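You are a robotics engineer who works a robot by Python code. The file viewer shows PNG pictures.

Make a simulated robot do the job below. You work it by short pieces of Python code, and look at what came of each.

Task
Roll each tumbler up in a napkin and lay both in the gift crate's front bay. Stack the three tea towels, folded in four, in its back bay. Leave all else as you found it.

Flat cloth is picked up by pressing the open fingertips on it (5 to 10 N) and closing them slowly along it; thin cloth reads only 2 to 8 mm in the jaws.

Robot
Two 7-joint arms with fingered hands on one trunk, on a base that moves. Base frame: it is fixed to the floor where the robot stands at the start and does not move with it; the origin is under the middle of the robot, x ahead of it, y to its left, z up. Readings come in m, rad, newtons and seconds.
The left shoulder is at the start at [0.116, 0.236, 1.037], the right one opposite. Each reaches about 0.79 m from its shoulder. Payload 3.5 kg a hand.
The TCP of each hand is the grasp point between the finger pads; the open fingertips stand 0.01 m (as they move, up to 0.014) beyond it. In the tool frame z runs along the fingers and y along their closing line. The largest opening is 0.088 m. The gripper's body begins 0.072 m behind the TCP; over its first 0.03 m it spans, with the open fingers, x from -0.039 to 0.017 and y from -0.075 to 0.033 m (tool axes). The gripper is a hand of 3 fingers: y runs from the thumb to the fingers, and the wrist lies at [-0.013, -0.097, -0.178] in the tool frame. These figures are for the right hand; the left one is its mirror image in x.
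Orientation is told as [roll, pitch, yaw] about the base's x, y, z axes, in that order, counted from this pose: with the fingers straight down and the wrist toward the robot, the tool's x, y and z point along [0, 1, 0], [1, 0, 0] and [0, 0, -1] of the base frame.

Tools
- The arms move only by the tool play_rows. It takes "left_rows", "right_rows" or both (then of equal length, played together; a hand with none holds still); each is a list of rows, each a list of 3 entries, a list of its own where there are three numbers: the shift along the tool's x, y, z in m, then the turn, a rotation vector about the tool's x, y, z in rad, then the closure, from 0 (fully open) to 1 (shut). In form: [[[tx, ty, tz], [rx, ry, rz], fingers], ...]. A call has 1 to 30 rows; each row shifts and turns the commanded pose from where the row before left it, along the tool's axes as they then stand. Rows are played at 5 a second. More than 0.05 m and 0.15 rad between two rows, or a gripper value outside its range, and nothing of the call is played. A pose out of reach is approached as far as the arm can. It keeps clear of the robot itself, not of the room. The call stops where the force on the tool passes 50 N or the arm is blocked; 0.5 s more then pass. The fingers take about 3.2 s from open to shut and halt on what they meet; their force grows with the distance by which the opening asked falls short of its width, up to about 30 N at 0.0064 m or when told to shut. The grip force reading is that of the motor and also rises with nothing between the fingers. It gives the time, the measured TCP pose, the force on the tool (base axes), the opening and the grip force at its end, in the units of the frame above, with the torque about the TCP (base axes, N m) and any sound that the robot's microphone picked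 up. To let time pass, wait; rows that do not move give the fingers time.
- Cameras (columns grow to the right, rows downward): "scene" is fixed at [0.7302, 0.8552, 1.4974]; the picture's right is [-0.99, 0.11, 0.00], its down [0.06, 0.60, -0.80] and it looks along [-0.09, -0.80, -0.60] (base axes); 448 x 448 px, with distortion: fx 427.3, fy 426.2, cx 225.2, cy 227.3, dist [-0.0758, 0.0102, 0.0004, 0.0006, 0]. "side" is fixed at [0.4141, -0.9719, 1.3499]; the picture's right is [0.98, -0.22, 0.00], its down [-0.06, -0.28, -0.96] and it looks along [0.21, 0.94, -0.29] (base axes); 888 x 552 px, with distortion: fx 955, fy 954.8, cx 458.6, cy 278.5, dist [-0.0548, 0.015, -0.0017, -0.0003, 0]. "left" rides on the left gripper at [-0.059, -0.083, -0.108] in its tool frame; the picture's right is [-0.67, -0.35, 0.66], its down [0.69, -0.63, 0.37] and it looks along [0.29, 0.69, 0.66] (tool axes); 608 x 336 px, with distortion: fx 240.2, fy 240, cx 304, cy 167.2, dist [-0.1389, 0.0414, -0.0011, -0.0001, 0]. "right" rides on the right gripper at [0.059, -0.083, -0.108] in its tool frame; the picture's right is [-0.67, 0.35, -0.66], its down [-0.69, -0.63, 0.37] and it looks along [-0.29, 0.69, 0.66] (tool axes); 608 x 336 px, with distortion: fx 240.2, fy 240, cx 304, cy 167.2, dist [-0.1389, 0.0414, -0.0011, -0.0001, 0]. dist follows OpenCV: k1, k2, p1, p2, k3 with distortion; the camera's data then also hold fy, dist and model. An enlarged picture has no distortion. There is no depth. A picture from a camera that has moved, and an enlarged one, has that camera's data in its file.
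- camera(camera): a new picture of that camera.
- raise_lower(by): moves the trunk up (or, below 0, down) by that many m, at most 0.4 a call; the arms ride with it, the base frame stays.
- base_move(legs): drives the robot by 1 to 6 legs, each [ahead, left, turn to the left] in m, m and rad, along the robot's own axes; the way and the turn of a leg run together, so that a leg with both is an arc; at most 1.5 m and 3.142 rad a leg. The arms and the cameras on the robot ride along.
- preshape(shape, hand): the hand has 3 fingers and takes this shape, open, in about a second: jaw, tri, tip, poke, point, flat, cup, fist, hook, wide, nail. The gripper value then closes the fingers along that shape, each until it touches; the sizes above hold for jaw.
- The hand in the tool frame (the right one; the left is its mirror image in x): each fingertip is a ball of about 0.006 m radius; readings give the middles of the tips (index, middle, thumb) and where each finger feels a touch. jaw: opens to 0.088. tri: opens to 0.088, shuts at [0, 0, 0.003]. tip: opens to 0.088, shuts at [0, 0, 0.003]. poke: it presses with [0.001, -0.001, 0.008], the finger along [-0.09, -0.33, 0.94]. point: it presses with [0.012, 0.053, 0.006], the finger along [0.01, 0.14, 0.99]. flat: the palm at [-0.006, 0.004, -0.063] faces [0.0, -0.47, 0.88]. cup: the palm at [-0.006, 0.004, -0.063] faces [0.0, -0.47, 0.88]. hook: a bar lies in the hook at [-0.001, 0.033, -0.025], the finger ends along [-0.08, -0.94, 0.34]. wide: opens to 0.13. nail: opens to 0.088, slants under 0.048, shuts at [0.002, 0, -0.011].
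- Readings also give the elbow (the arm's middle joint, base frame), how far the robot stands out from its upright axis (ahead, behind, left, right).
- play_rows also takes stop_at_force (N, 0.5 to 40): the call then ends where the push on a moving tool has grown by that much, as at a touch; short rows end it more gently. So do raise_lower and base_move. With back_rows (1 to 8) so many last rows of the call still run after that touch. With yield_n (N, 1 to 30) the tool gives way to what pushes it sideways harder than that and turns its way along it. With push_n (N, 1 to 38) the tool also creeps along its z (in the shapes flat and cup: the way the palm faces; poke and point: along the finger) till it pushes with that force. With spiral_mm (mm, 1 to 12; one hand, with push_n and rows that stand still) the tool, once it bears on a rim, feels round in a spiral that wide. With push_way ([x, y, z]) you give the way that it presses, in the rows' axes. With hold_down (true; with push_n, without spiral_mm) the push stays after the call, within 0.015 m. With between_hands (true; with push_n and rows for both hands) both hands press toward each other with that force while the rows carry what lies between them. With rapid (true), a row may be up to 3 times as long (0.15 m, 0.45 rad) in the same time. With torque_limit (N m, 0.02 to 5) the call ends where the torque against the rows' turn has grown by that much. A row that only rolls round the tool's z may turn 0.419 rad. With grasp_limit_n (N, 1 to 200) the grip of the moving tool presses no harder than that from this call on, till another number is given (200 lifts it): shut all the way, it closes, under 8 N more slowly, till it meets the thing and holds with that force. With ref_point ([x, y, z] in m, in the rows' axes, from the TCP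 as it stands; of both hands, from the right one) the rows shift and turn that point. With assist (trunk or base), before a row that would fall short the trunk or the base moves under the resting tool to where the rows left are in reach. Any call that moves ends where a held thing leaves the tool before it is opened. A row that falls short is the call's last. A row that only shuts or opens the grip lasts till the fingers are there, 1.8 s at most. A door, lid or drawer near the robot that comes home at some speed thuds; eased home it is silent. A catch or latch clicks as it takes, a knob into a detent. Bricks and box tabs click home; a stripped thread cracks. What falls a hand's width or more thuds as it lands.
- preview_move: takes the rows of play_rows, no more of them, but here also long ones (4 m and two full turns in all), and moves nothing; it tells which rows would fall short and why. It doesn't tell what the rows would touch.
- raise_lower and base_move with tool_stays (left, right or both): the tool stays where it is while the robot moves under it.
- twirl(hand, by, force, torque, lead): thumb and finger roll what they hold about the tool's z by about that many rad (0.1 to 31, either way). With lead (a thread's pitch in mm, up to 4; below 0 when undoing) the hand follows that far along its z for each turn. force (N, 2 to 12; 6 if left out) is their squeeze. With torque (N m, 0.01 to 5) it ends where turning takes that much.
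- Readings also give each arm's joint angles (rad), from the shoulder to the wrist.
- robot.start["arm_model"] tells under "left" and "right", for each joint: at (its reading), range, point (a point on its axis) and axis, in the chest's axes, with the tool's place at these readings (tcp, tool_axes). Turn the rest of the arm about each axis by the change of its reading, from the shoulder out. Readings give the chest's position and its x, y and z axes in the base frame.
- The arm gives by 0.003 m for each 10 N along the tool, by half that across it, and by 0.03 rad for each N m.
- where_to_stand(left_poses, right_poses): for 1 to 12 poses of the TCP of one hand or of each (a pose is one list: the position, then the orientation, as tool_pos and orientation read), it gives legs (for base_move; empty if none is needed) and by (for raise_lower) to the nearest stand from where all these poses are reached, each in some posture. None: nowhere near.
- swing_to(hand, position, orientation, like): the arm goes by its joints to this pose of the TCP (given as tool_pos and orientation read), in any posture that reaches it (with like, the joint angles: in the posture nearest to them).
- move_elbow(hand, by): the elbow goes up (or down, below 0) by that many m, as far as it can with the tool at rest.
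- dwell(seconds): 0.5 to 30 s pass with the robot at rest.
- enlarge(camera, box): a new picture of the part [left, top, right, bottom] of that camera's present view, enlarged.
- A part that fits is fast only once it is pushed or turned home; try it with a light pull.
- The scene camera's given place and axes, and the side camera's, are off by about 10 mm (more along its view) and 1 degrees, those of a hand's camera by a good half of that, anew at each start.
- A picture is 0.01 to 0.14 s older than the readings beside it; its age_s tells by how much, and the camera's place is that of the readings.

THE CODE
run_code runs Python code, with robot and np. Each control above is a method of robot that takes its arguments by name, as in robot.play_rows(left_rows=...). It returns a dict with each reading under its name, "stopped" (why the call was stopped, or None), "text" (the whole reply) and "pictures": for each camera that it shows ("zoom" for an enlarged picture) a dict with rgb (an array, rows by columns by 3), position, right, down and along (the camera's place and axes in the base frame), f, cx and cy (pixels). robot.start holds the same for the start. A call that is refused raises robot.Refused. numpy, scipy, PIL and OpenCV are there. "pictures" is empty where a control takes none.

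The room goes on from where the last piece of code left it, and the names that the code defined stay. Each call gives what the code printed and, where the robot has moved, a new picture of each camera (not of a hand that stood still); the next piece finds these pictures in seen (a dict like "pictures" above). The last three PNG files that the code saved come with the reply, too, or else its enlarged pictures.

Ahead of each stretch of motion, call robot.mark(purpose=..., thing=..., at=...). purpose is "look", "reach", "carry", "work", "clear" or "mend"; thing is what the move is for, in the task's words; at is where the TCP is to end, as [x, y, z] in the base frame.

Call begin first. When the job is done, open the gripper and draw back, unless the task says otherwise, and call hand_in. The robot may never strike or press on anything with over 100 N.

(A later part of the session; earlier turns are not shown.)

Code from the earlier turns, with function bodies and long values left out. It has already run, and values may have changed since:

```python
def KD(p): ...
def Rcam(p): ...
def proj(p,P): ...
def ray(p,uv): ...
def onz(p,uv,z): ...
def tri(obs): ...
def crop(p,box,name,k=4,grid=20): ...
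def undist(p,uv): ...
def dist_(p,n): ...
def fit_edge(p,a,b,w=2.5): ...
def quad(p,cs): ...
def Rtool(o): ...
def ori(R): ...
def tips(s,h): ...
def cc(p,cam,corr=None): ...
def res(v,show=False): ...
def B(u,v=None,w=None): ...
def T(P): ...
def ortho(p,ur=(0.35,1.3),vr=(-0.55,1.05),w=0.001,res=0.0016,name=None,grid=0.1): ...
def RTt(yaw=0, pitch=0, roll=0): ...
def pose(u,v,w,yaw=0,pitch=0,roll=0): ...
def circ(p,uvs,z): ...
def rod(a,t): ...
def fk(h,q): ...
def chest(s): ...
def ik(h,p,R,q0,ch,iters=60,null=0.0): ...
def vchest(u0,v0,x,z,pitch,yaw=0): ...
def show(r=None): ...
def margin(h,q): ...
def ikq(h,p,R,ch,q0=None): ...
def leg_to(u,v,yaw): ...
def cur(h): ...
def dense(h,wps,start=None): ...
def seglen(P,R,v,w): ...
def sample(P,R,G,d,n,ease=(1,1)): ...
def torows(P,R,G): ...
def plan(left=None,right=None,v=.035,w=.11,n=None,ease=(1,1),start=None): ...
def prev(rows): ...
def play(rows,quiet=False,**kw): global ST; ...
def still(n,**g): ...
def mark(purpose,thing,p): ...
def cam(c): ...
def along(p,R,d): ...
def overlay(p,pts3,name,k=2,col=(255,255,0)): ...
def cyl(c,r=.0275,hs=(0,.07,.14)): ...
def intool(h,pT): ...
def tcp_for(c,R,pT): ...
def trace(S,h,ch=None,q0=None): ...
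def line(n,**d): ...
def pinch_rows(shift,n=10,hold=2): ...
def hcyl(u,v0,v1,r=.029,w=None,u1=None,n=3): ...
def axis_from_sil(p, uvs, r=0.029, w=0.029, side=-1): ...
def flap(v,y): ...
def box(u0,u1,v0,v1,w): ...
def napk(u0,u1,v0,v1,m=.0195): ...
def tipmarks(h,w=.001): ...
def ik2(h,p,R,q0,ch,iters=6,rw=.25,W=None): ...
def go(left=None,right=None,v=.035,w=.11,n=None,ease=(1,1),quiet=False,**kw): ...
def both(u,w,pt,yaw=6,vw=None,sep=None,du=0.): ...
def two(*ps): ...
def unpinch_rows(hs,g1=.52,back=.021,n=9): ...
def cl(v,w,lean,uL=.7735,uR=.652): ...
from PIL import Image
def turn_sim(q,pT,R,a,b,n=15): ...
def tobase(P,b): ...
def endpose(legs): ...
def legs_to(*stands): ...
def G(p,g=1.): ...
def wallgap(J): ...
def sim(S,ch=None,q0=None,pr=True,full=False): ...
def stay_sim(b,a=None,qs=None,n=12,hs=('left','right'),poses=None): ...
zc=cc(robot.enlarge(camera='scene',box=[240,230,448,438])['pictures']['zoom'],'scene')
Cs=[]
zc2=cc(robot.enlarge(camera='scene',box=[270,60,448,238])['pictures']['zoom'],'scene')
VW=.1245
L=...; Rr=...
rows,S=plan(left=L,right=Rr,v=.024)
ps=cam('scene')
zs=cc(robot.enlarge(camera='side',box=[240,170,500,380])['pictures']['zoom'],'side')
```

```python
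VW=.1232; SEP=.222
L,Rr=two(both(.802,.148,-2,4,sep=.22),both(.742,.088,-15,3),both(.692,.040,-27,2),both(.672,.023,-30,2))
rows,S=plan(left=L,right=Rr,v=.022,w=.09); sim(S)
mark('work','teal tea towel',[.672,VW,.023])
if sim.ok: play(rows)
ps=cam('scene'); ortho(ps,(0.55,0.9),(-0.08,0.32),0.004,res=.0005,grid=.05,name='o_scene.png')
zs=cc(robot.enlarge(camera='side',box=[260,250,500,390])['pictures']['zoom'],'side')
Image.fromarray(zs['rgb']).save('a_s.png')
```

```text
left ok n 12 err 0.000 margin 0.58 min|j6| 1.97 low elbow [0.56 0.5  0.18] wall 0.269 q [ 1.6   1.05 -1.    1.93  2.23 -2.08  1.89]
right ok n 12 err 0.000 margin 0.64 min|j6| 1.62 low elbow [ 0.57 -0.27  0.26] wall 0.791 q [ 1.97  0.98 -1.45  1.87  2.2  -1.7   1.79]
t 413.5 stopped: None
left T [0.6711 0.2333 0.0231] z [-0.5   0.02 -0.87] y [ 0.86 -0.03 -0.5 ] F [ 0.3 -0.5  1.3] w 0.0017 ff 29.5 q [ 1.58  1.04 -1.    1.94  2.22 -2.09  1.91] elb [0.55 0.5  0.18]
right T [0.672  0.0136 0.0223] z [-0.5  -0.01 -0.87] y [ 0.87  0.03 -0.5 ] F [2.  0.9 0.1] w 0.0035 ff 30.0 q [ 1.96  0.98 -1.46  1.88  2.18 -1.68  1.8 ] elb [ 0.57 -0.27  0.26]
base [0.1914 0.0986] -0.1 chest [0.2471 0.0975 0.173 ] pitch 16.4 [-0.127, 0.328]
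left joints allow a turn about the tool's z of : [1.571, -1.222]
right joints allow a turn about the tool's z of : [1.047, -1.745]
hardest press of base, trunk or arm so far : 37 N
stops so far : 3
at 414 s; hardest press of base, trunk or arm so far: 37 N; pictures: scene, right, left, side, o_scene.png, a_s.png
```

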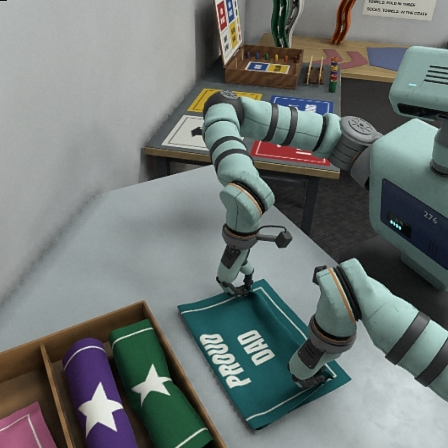

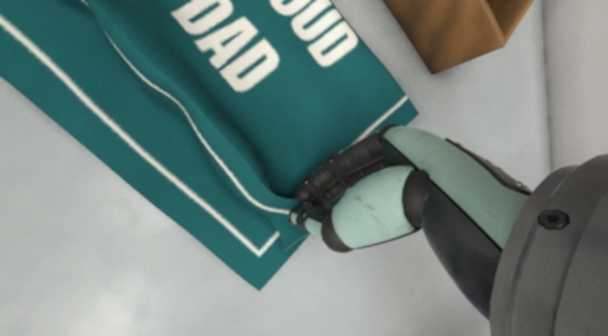

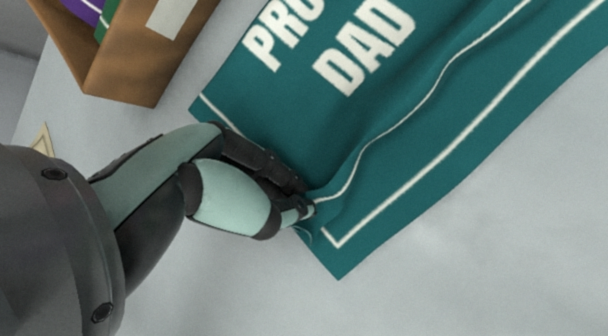

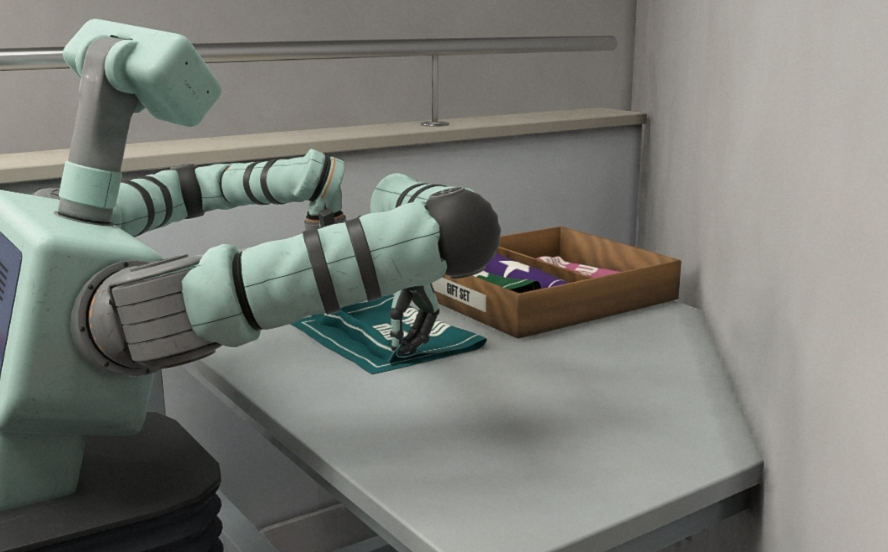

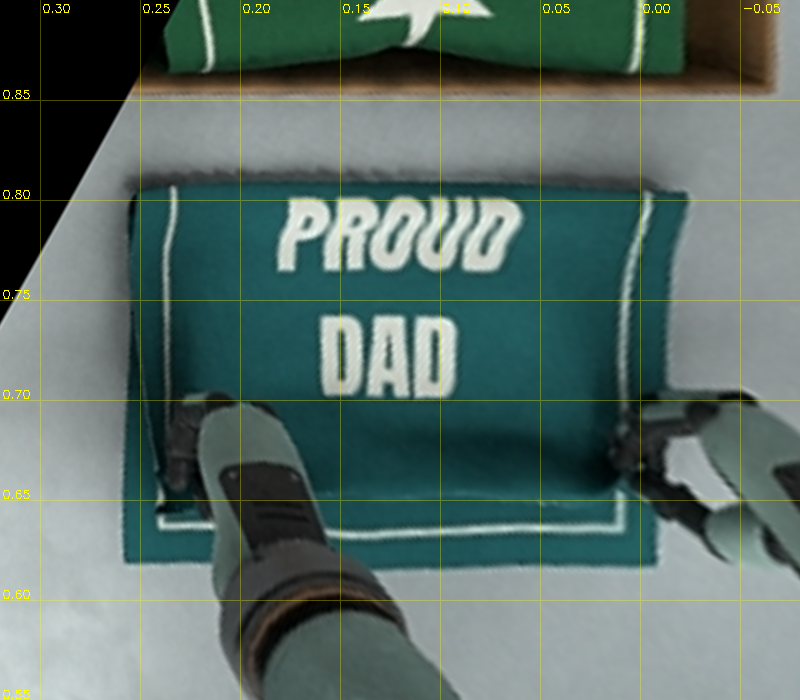

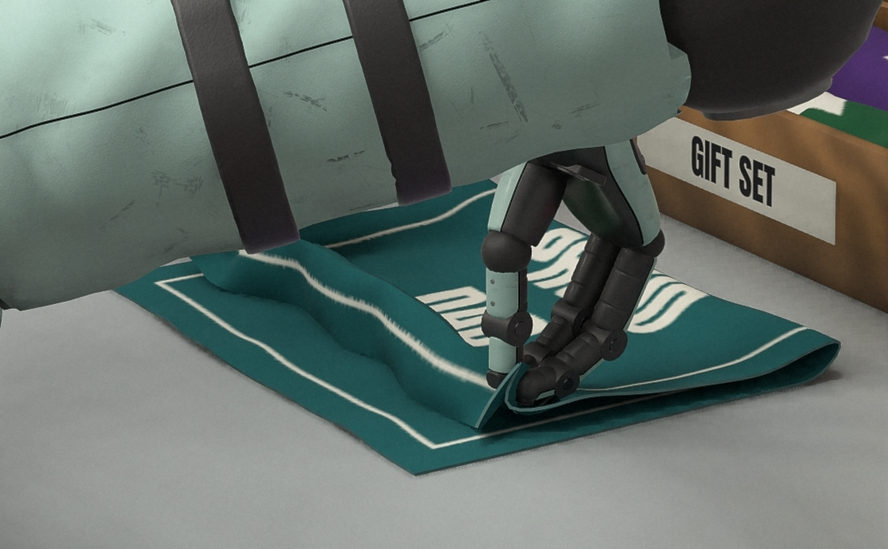

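```python
zs=cc(robot.enlarge(camera='side',box=[305,295,425,375])['pictures']['zoom'],'side')
Image.fromarray(np.clip(zs['rgb']*1.8,0,255).astype('u1')).save('a_s.png')
z=cc(robot.enlarge(camera='right',box=[60,0,340,280])['pictures']['zoom'],'right')
z2=cc(robot.enlarge(camera='left',box=[270,0,550,280])['pictures']['zoom'],'left')
Image.fromarray(np.clip(np.vstack([z['rgb'],z2['rgb']])*1.4,0,255).astype('u1')).resize((1216,1332)).save('a_l.png')
zc=cc(robot.enlarge(camera='scene',box=[270,335,360,425])['pictures']['zoom'],'scene')
Image.fromarray(np.clip(zc['rgb']*1.8,0,255).astype('u1')).resize((896,896)).save('a_zoom.png')
```

```text
at 414 s; hardest press of base, trunk or arm so far: 37 N; pictures: a_s.png, a_l.png, a_zoom.png
```

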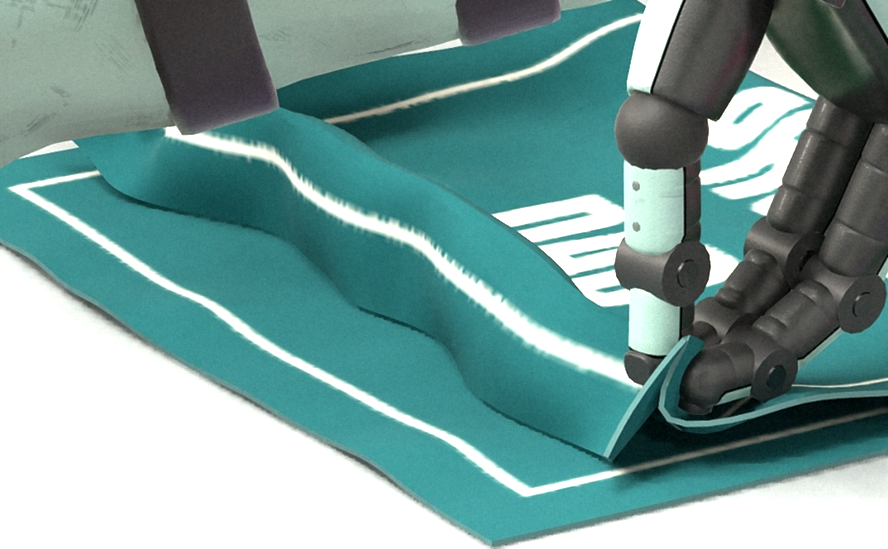

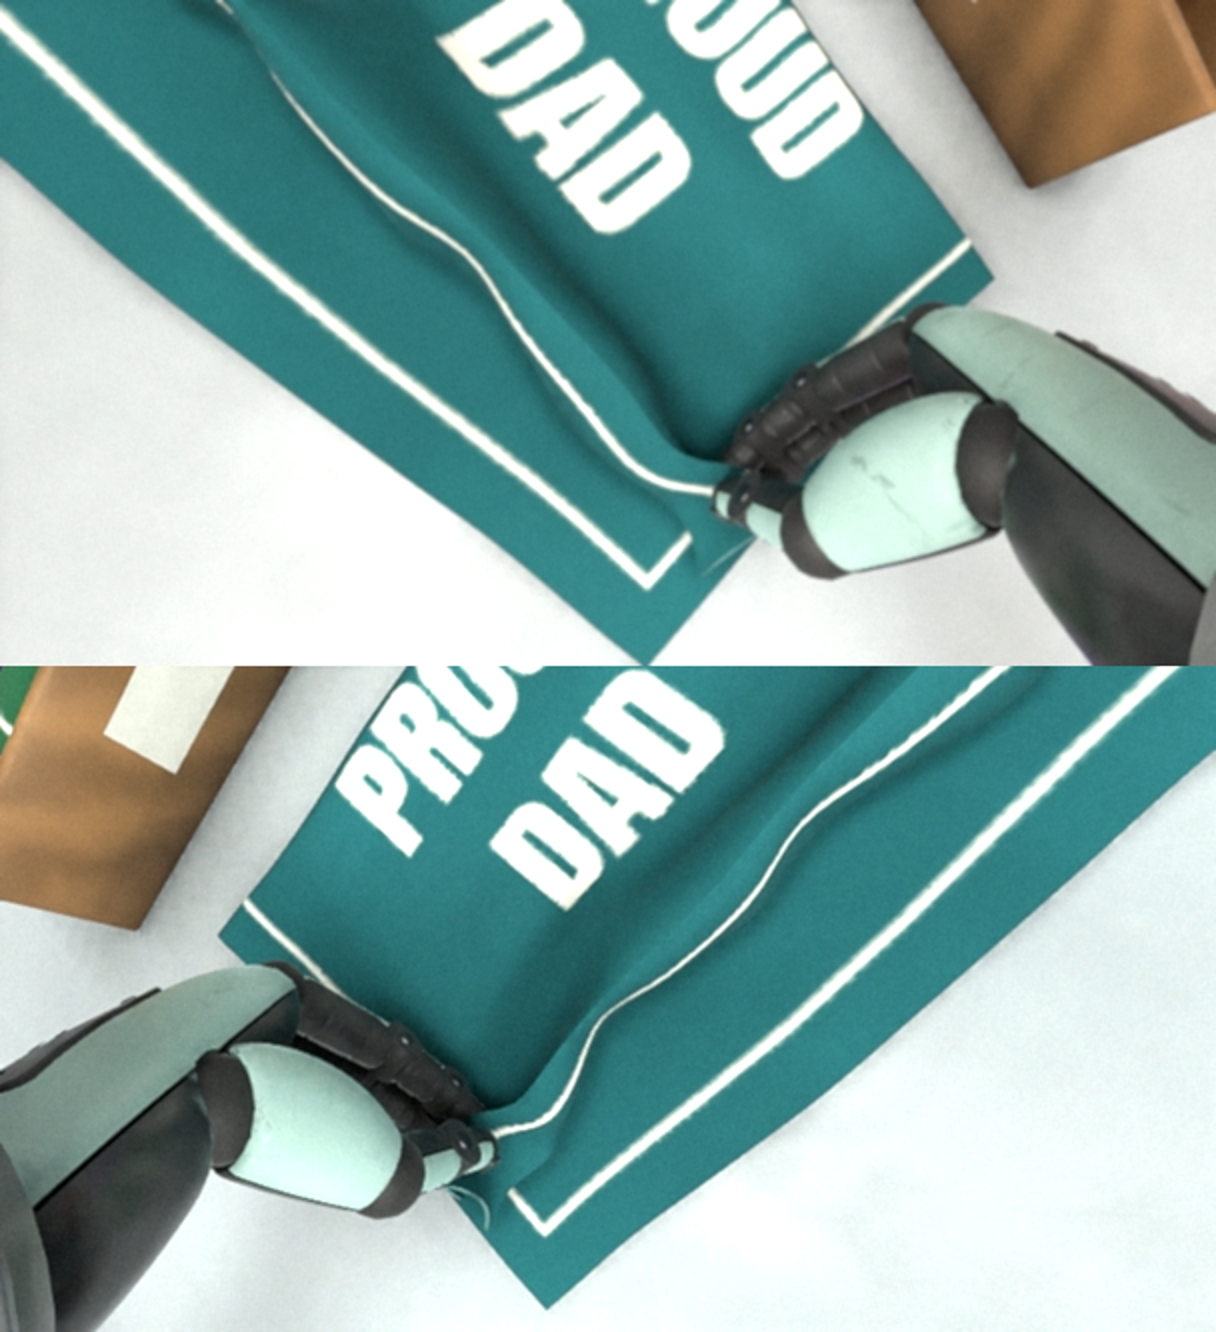

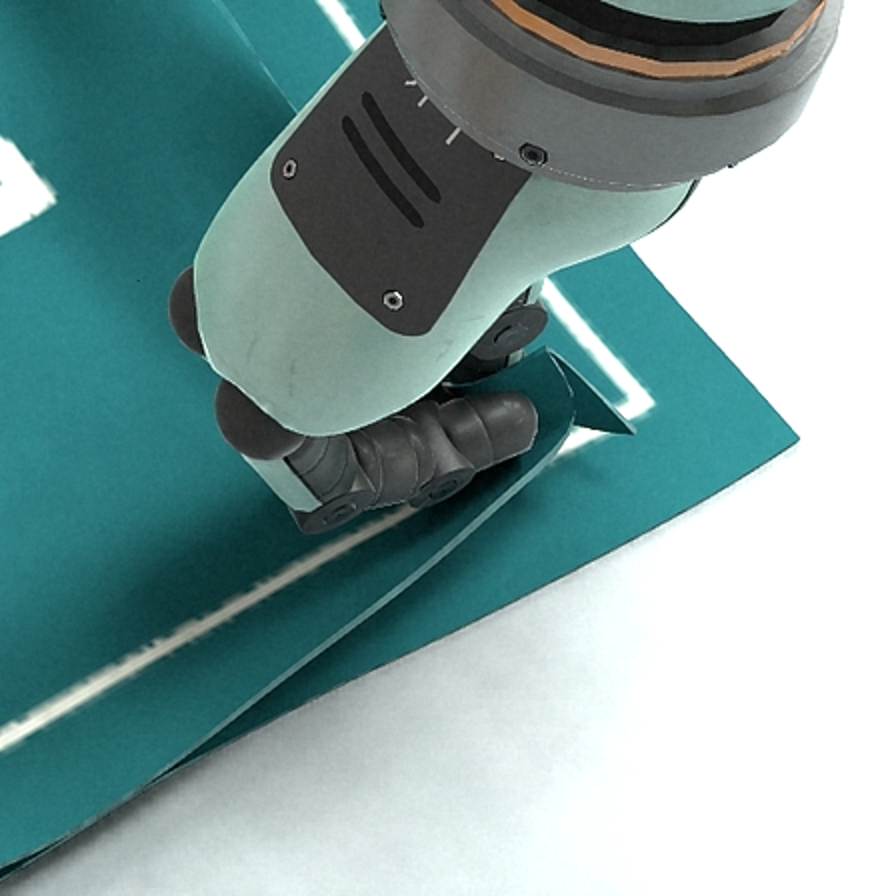

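```python
L,Rr=two(both(.671,.040,-39,2,sep=.224))
rows,S=plan(left=L,right=Rr,v=.012,w=.06); sim(S)
mark('mend','teal tea towel',[.671,VW,.04])
if sim.ok: play(rows)
zs=cc(robot.enlarge(camera='side',box=[305,285,425,375])['pictures']['zoom'],'side')
Image.fromarray(np.clip(zs['rgb']*1.8,0,255).astype('u1')).save('a_s.png')
```

```text
left ok n 5 err 0.000 margin 0.42 min|j6| 2.09 low elbow [0.56 0.5  0.18] wall 0.271 q [ 1.67  1.02 -1.05  1.78  2.44 -2.17  1.87]
right ok n 5 err 0.000 margin 0.44 min|j6| 1.69 low elbow [ 0.57 -0.27  0.26] wall 0.790 q [ 2.    0.94 -1.47  1.72  2.43 -1.8   1.7 ]
t 415.0 stopped: None
left T [0.6713 0.2354 0.0406] z [-0.63  0.01 -0.78] y [ 0.78 -0.03 -0.63] F [-2.3 -0.2 -0.7] w 0.0017 ff 30.2 q [ 1.66  1.03 -1.05  1.8   2.44 -2.15  1.87] elb [0.56 0.49 0.2 ]
right T [0.6716 0.0112 0.0404] z [-0.63 -0.02 -0.77] y [ 0.77  0.03 -0.63] F [ 0.2  0.  -0.6] w 0.0035 ff 29.8 q [ 2.    0.95 -1.47  1.73  2.42 -1.79  1.7 ] elb [ 0.57 -0.25  0.26]
base [0.1914 0.0986] -0.1 chest [0.2474 0.0976 0.173 ] pitch 16.4 [-0.127, 0.328]
left joints allow a turn about the tool's z of : [1.396, -1.047]
right joints allow a turn about the tool's z of : [0.873, -1.571]
hardest press of base, trunk or arm so far : 37 N
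stops so far : 3
at 415 s; hardest press of base, trunk or arm so far: 37 N; pictures: scene, right, left, side, a_s.png
```

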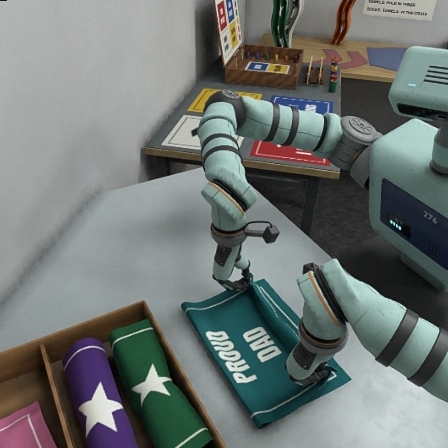

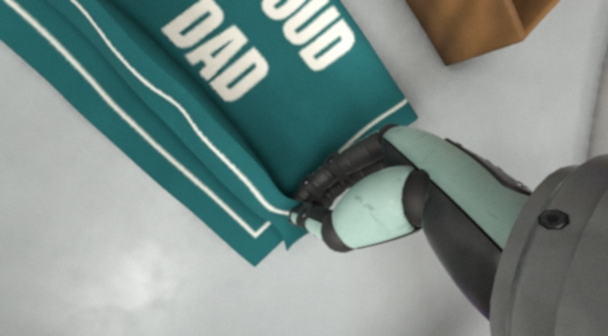

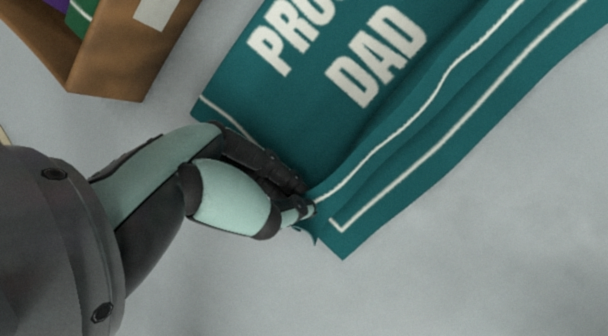

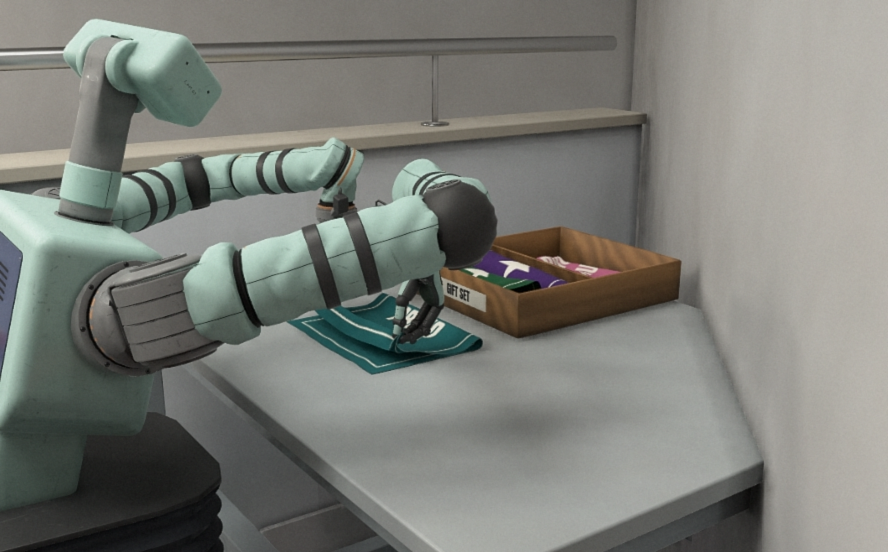

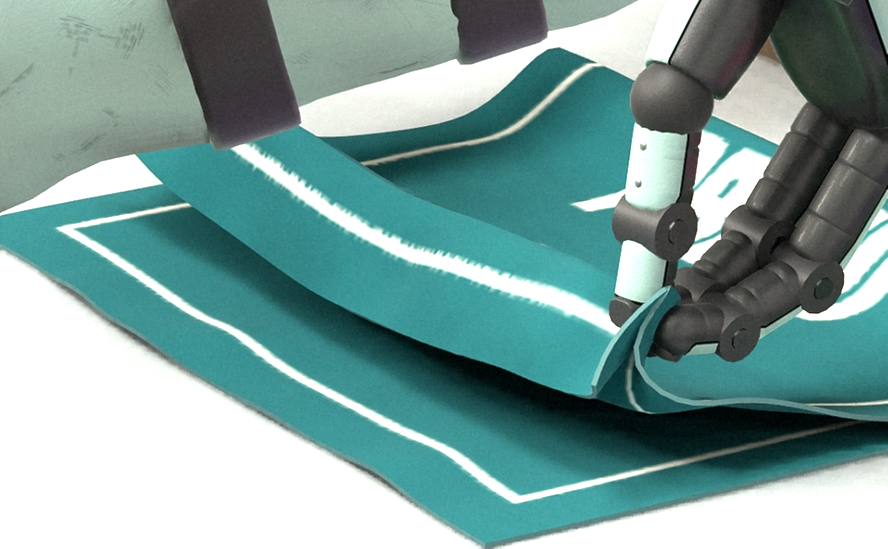

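```python
a=[both(.673,.026,-38,2,sep=.224),both(.676,.019,-30,2,sep=.224)]
L,Rr=two(*a)
rows,S=plan(left=L,right=Rr,v=.008,w=.06,ease=(1,0)); sim(S)
mark('work','teal tea towel',[.675,VW,.014])
if sim.ok: play(rows)
zs=cc(robot.enlarge(camera='side',box=[305,285,425,375])['pictures']['zoom'],'side')
Image.fromarray(np.clip(zs['rgb']*1.8,0,255).astype('u1')).save('a_s.png')
```

```text
left ok n 6 err 0.000 margin 0.42 min|j6| 2.08 low elbow [0.56 0.5  0.18] wall 0.270 q [ 1.58  1.04 -1.    1.92  2.21 -2.08  1.88]
right ok n 6 err 0.000 margin 0.43 min|j6| 1.69 low elbow [ 0.57 -0.26  0.25] wall 0.791 q [ 1.96  0.98 -1.46  1.86  2.19 -1.69  1.77]
t 416.6 stopped: None
left T [0.6755 0.2351 0.0191] z [-0.5   0.02 -0.86] y [ 0.86 -0.03 -0.5 ] F [-1.5 -0.4  3.1] w 0.0017 ff 29.9 q [ 1.58  1.04 -1.01  1.92  2.21 -2.07  1.87] elb [0.55 0.5  0.18]
right T [0.6759 0.0113 0.0194] z [-0.49 -0.02 -0.87] y [ 0.87  0.03 -0.49] F [ 0.8 -0.2  1.5] w 0.0035 ff 29.8 q [ 1.96  0.98 -1.46  1.87  2.17 -1.68  1.77] elb [ 0.57 -0.27  0.26]
base [0.1914 0.0986] -0.1 chest [0.2467 0.0974 0.1731] pitch 16.4 [-0.127, 0.328]
left joints allow a turn about the tool's z of : [1.571, -1.222]
right joints allow a turn about the tool's z of : [1.222, -1.745]
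hardest press of base, trunk or arm so far : 37 N
stops so far : 3
at 417 s; hardest press of base, trunk or arm so far: 37 N; pictures: scene, right, left, side, a_s.png
```

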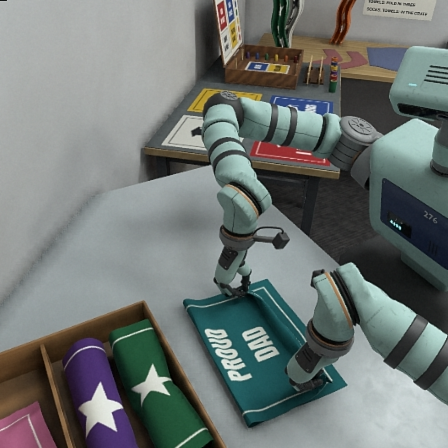

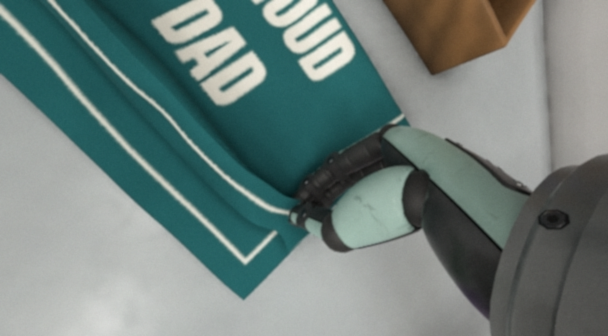

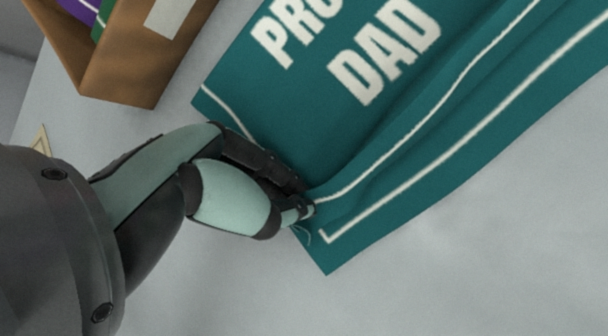

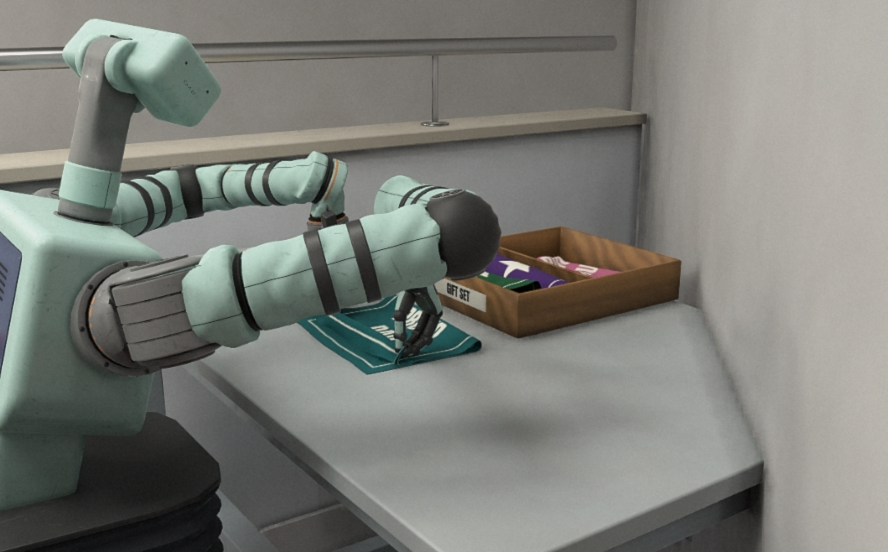

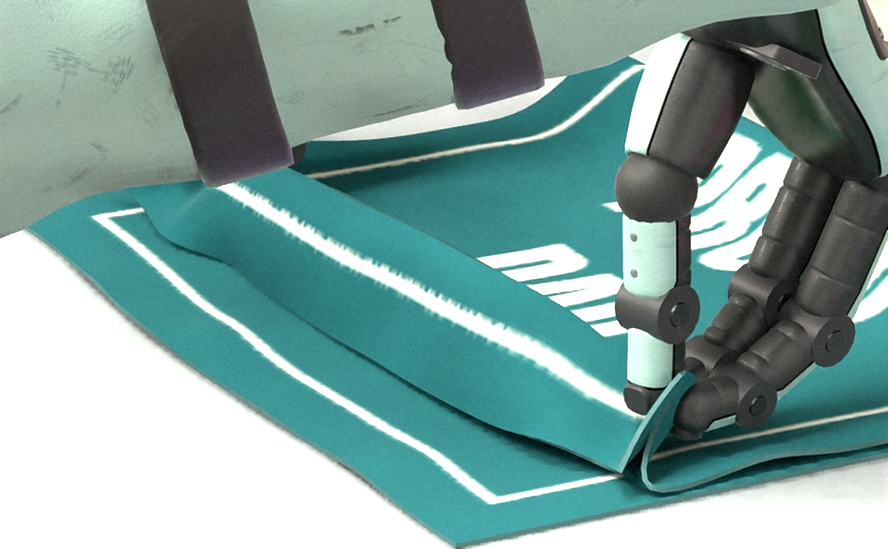

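```python
zc=cc(robot.enlarge(camera='scene',box=[170,255,360,445])['pictures']['zoom'],'scene')
a=ortho(zc,(0.58,0.85),(-0.05,0.30),0.002,res=.0004,grid=.025)
Image.fromarray(np.clip(a*1.5,0,255).astype('u1')).save('o_scene.png')
pl=cam('left'); pr=cam('right')
a=ortho(pl,(0.58,0.85),(0.1,0.30),0.002,res=.0004,grid=.025); b=ortho(pr,(0.58,0.85),(-0.05,0.15),0.002,res=.0004,grid=.025)
Image.fromarray(np.hstack([a,b])).save('o_h.png')
```

```text
at 417 s; hardest press of base, trunk or arm so far: 37 N; pictures: o_scene.png, o_h.png
```

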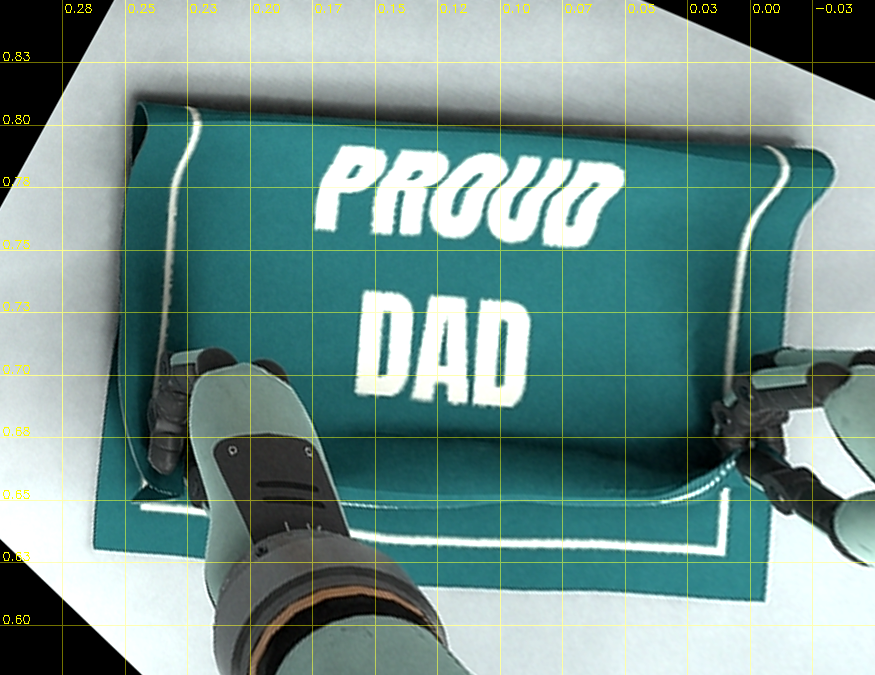

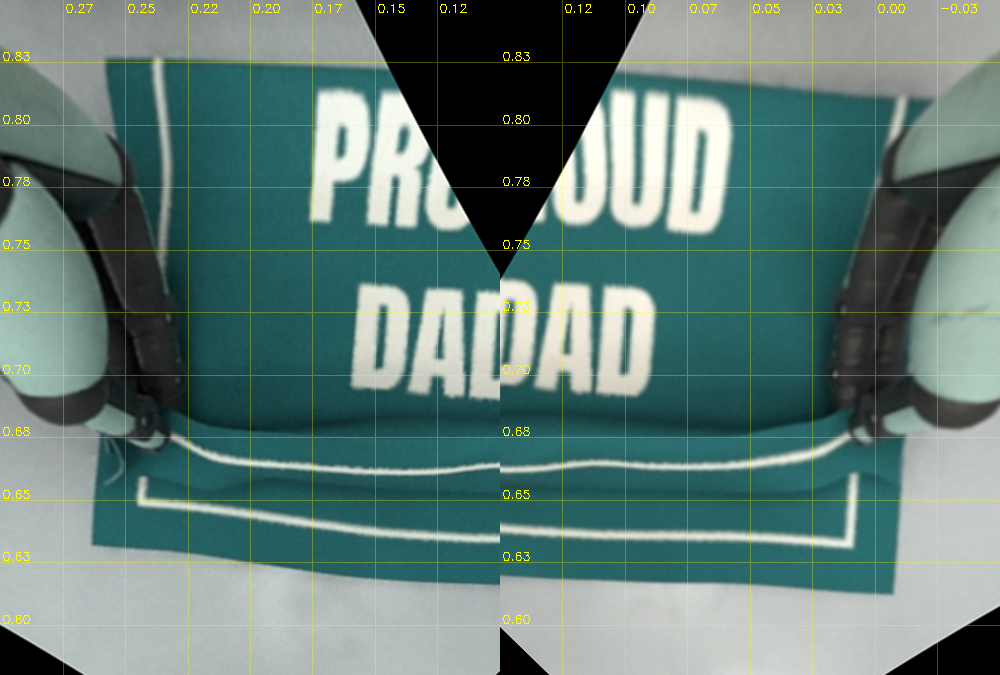

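```python
L=[([.677,.2355,.0235],RTt(-3,-30)),([.688,.238,.0235],RTt(-4,-29)),([.689,.2385,.0205],RTt(-4,-28))]
Rr=[([.6755,.0113,.0225],RTt(1,-30)),([.6725,.0115,.0225],RTt(-2,-29)),([.6725,.0115,.0205],RTt(-3,-28))]
rows,S=plan(left=L,right=Rr,v=.007,w=.05); sim(S)
mark('mend','teal tea towel',[.68,VW,.02])
if sim.ok: play(rows)
def towel_views(ur=(0.58,0.85),vr=(-0.05,0.30),box_=[170,255,360,445],gain=1.5):
    zc=cc(robot.enlarge(camera='scene',box=box_)['pictures']['zoom'],'scene')
    a=ortho(zc,ur,vr,0.002,res=.0004,grid=.025)
    Image.fromarray(np.clip(a*gain,0,255).astype('u1')).save('o_scene.png')
    pl=cam('left'); pr=cam('right'); m=(vr[0]+vr[1])/2
    a=ortho(pl,ur,(m,vr[1]),0.002,res=.0004,grid=.025); b=ortho(pr,ur,(vr[0],m),0.002,res=.0004,grid=.025)
    Image.fromarray(np.hstack([a,b])).save('o_h.png')
towel_views()
zs=cc(robot.enlarge(camera='side',box=[305,285,425,375])['pictures']['zoom'],'side')
Image.fromarray(np.clip(zs['rgb']*1.8,0,255).astype('u1')).save('a_s.png')
```

```text
left ok n 5 err 0.000 margin 0.60 min|j6| 2.07 low elbow [0.56 0.5  0.18] wall 0.271 q [ 1.57  1.03 -0.98  1.89  2.17 -2.07  1.81]
right ok n 5 err 0.000 margin 0.61 min|j6| 1.67 low elbow [ 0.57 -0.27  0.26] wall 0.791 q [ 1.98  0.99 -1.48  1.9   2.16 -1.67  1.89]
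t 418.2 stopped: None
left T [0.6897 0.2384 0.0205] z [-0.46  0.03 -0.89] y [ 0.88 -0.06 -0.46] F [-4.5 -0.1  1.7] w 0.0017 ff 30.1 q [ 1.57  1.04 -0.98  1.9   2.15 -2.06  1.81] elb [0.55 0.5  0.17]
right T [0.6725 0.0115 0.0204] z [-0.47  0.02 -0.88] y [ 0.88 -0.05 -0.47] F [2.3 0.6 0.2] w 0.0035 ff 30.3 q [ 1.98  0.99 -1.49  1.91  2.15 -1.66  1.9 ] elb [ 0.57 -0.27  0.26]
base [0.1914 0.0986] -0.1 chest [0.2471 0.0975 0.173 ] pitch 16.4 [-0.127, 0.328]
left joints allow a turn about the tool's z of : [1.571, -1.396]
right joints allow a turn about the tool's z of : [1.047, -1.92]
hardest press of base, trunk or arm so far : 37 N
stops so far : 3
at 418 s; hardest press of base, trunk or arm so far: 37 N; pictures: scene, right, left, side, o_scene.png, o_h.png, a_s.png
```

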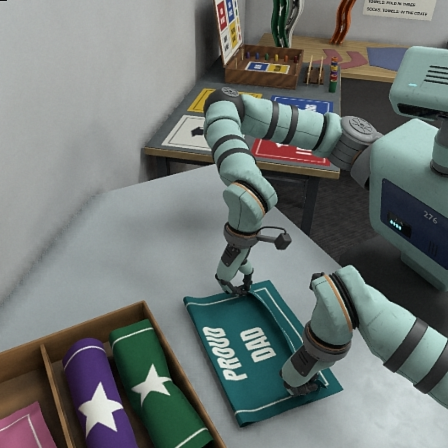

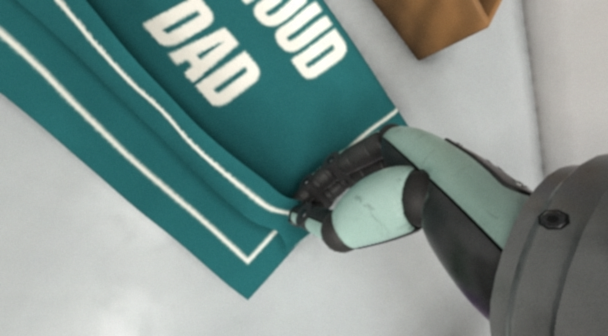

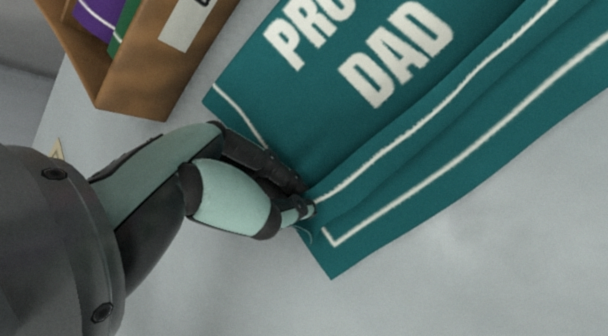

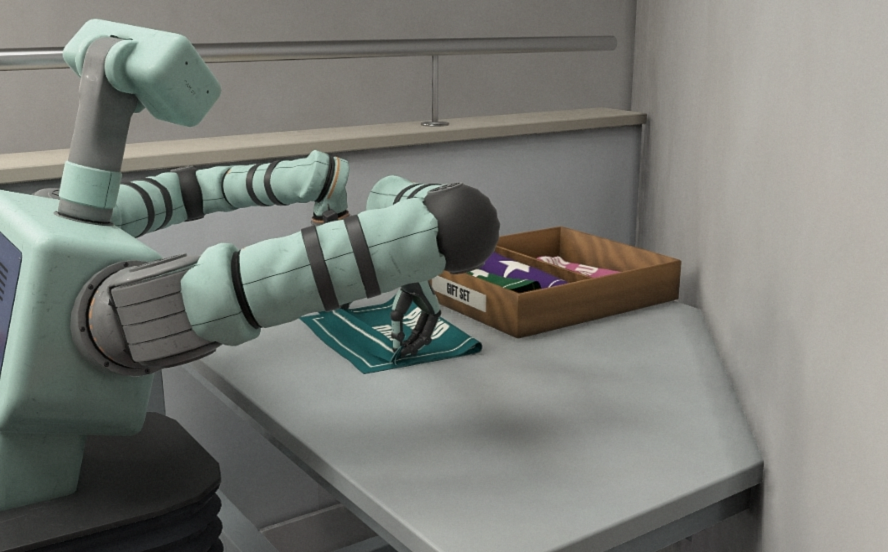

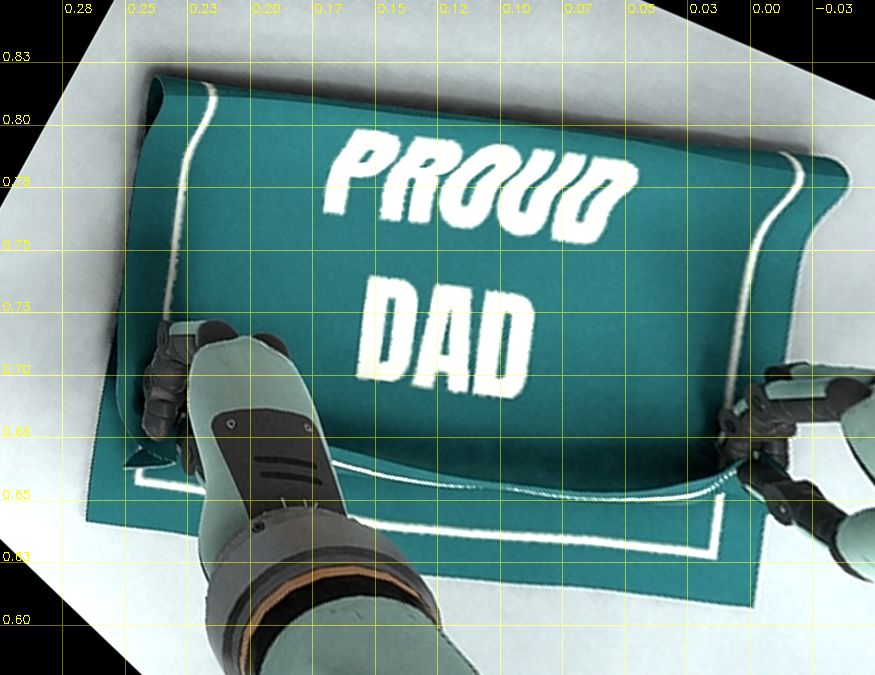

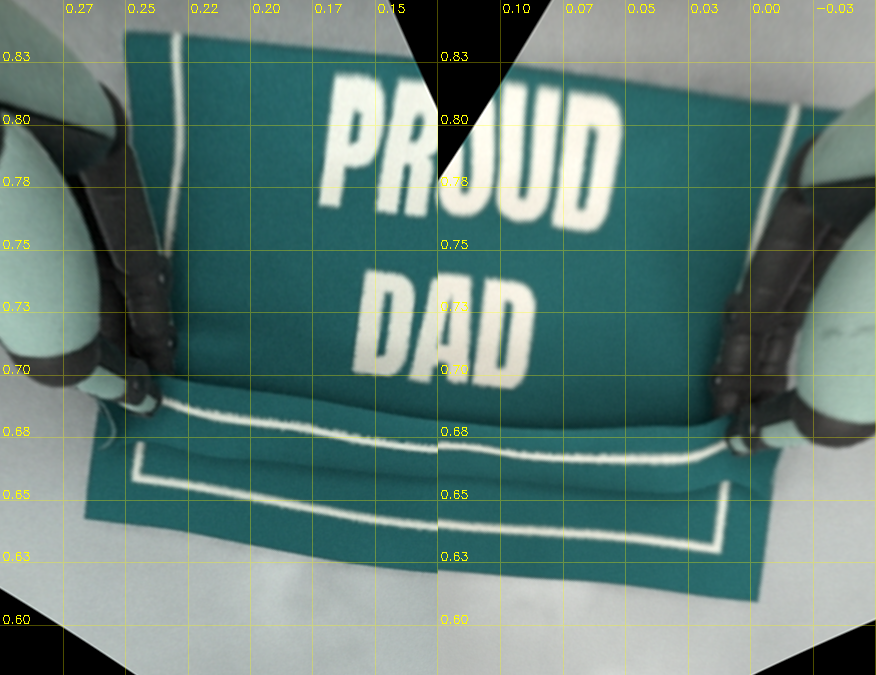

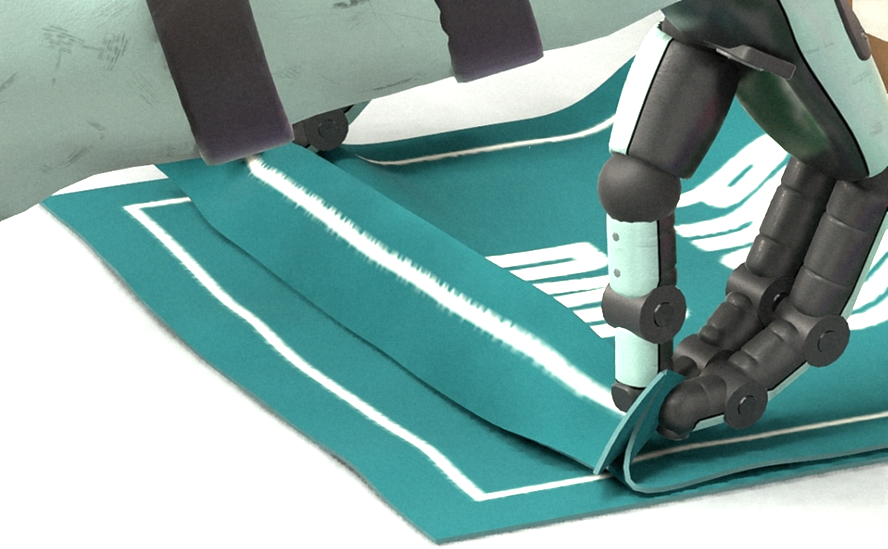

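```python
L=[([.686,.238,.017],RTt(-4,-17)),([.673,.2362,.0140],RTt(-2,1))]
Rr=[([.673,.0115,.017],RTt(-3,-17)),([.679,.011,.0140],RTt(-1,.3))]
rows,S=plan(left=L,right=Rr,v=.007,w=.08); sim(S)
mark('work','teal tea towel',[.676,VW,.014])
if sim.ok: play(rows)
towel_views()
zs=cc(robot.enlarge(camera='side',box=[305,285,425,375])['pictures']['zoom'],'side')
Image.fromarray(np.clip(zs['rgb']*1.8,0,255).astype('u1')).save('a_s.png')
```

```text
left ok n 9 err 0.000 margin 0.15 min|j6| 1.97 low elbow [0.53 0.53 0.16] wall 0.239 q [ 1.42  1.13 -0.93  2.36  1.6  -2.    2.09]
right ok n 9 err 0.000 margin 0.25 min|j6| 1.63 low elbow [ 0.57 -0.27  0.26] wall 0.789 q [ 1.99  1.04 -1.54  2.26  1.57 -1.68  2.28]
t 420.6 stopped: None
left T [0.6726 0.237  0.0136] z [ 0.02  0.   -1.  ] y [ 1.   -0.04  0.02] F [-1.5 -0.4  2. ] w 0.0014 ff 30.0 q [ 1.4   1.12 -0.92  2.36  1.6  -2.01  2.09] elb [0.53 0.53 0.15]
right T [0.6787 0.011  0.0143] z [ 0.01  0.   -1.  ] y [ 1.   -0.01  0.  ] F [ 0.3 -0.4  1.4] w 0.0032 ff 29.8 q [ 1.98  1.04 -1.54  2.26  1.56 -1.67  2.28] elb [ 0.56 -0.28  0.26]
base [0.1914 0.0986] -0.1 chest [0.2467 0.0975 0.1726] pitch 16.4 [-0.127, 0.328]
left joints allow a turn about the tool's z of : [2.443, -0.524]
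right joints allow a turn about the tool's z of : [1.396, -2.618]
hardest press of base, trunk or arm so far : 37 N
stops so far : 3
at 421 s; hardest press of base, trunk or arm so far: 37 N; pictures: scene, right, left, side, o_scene.png, o_h.png, a_s.png
```

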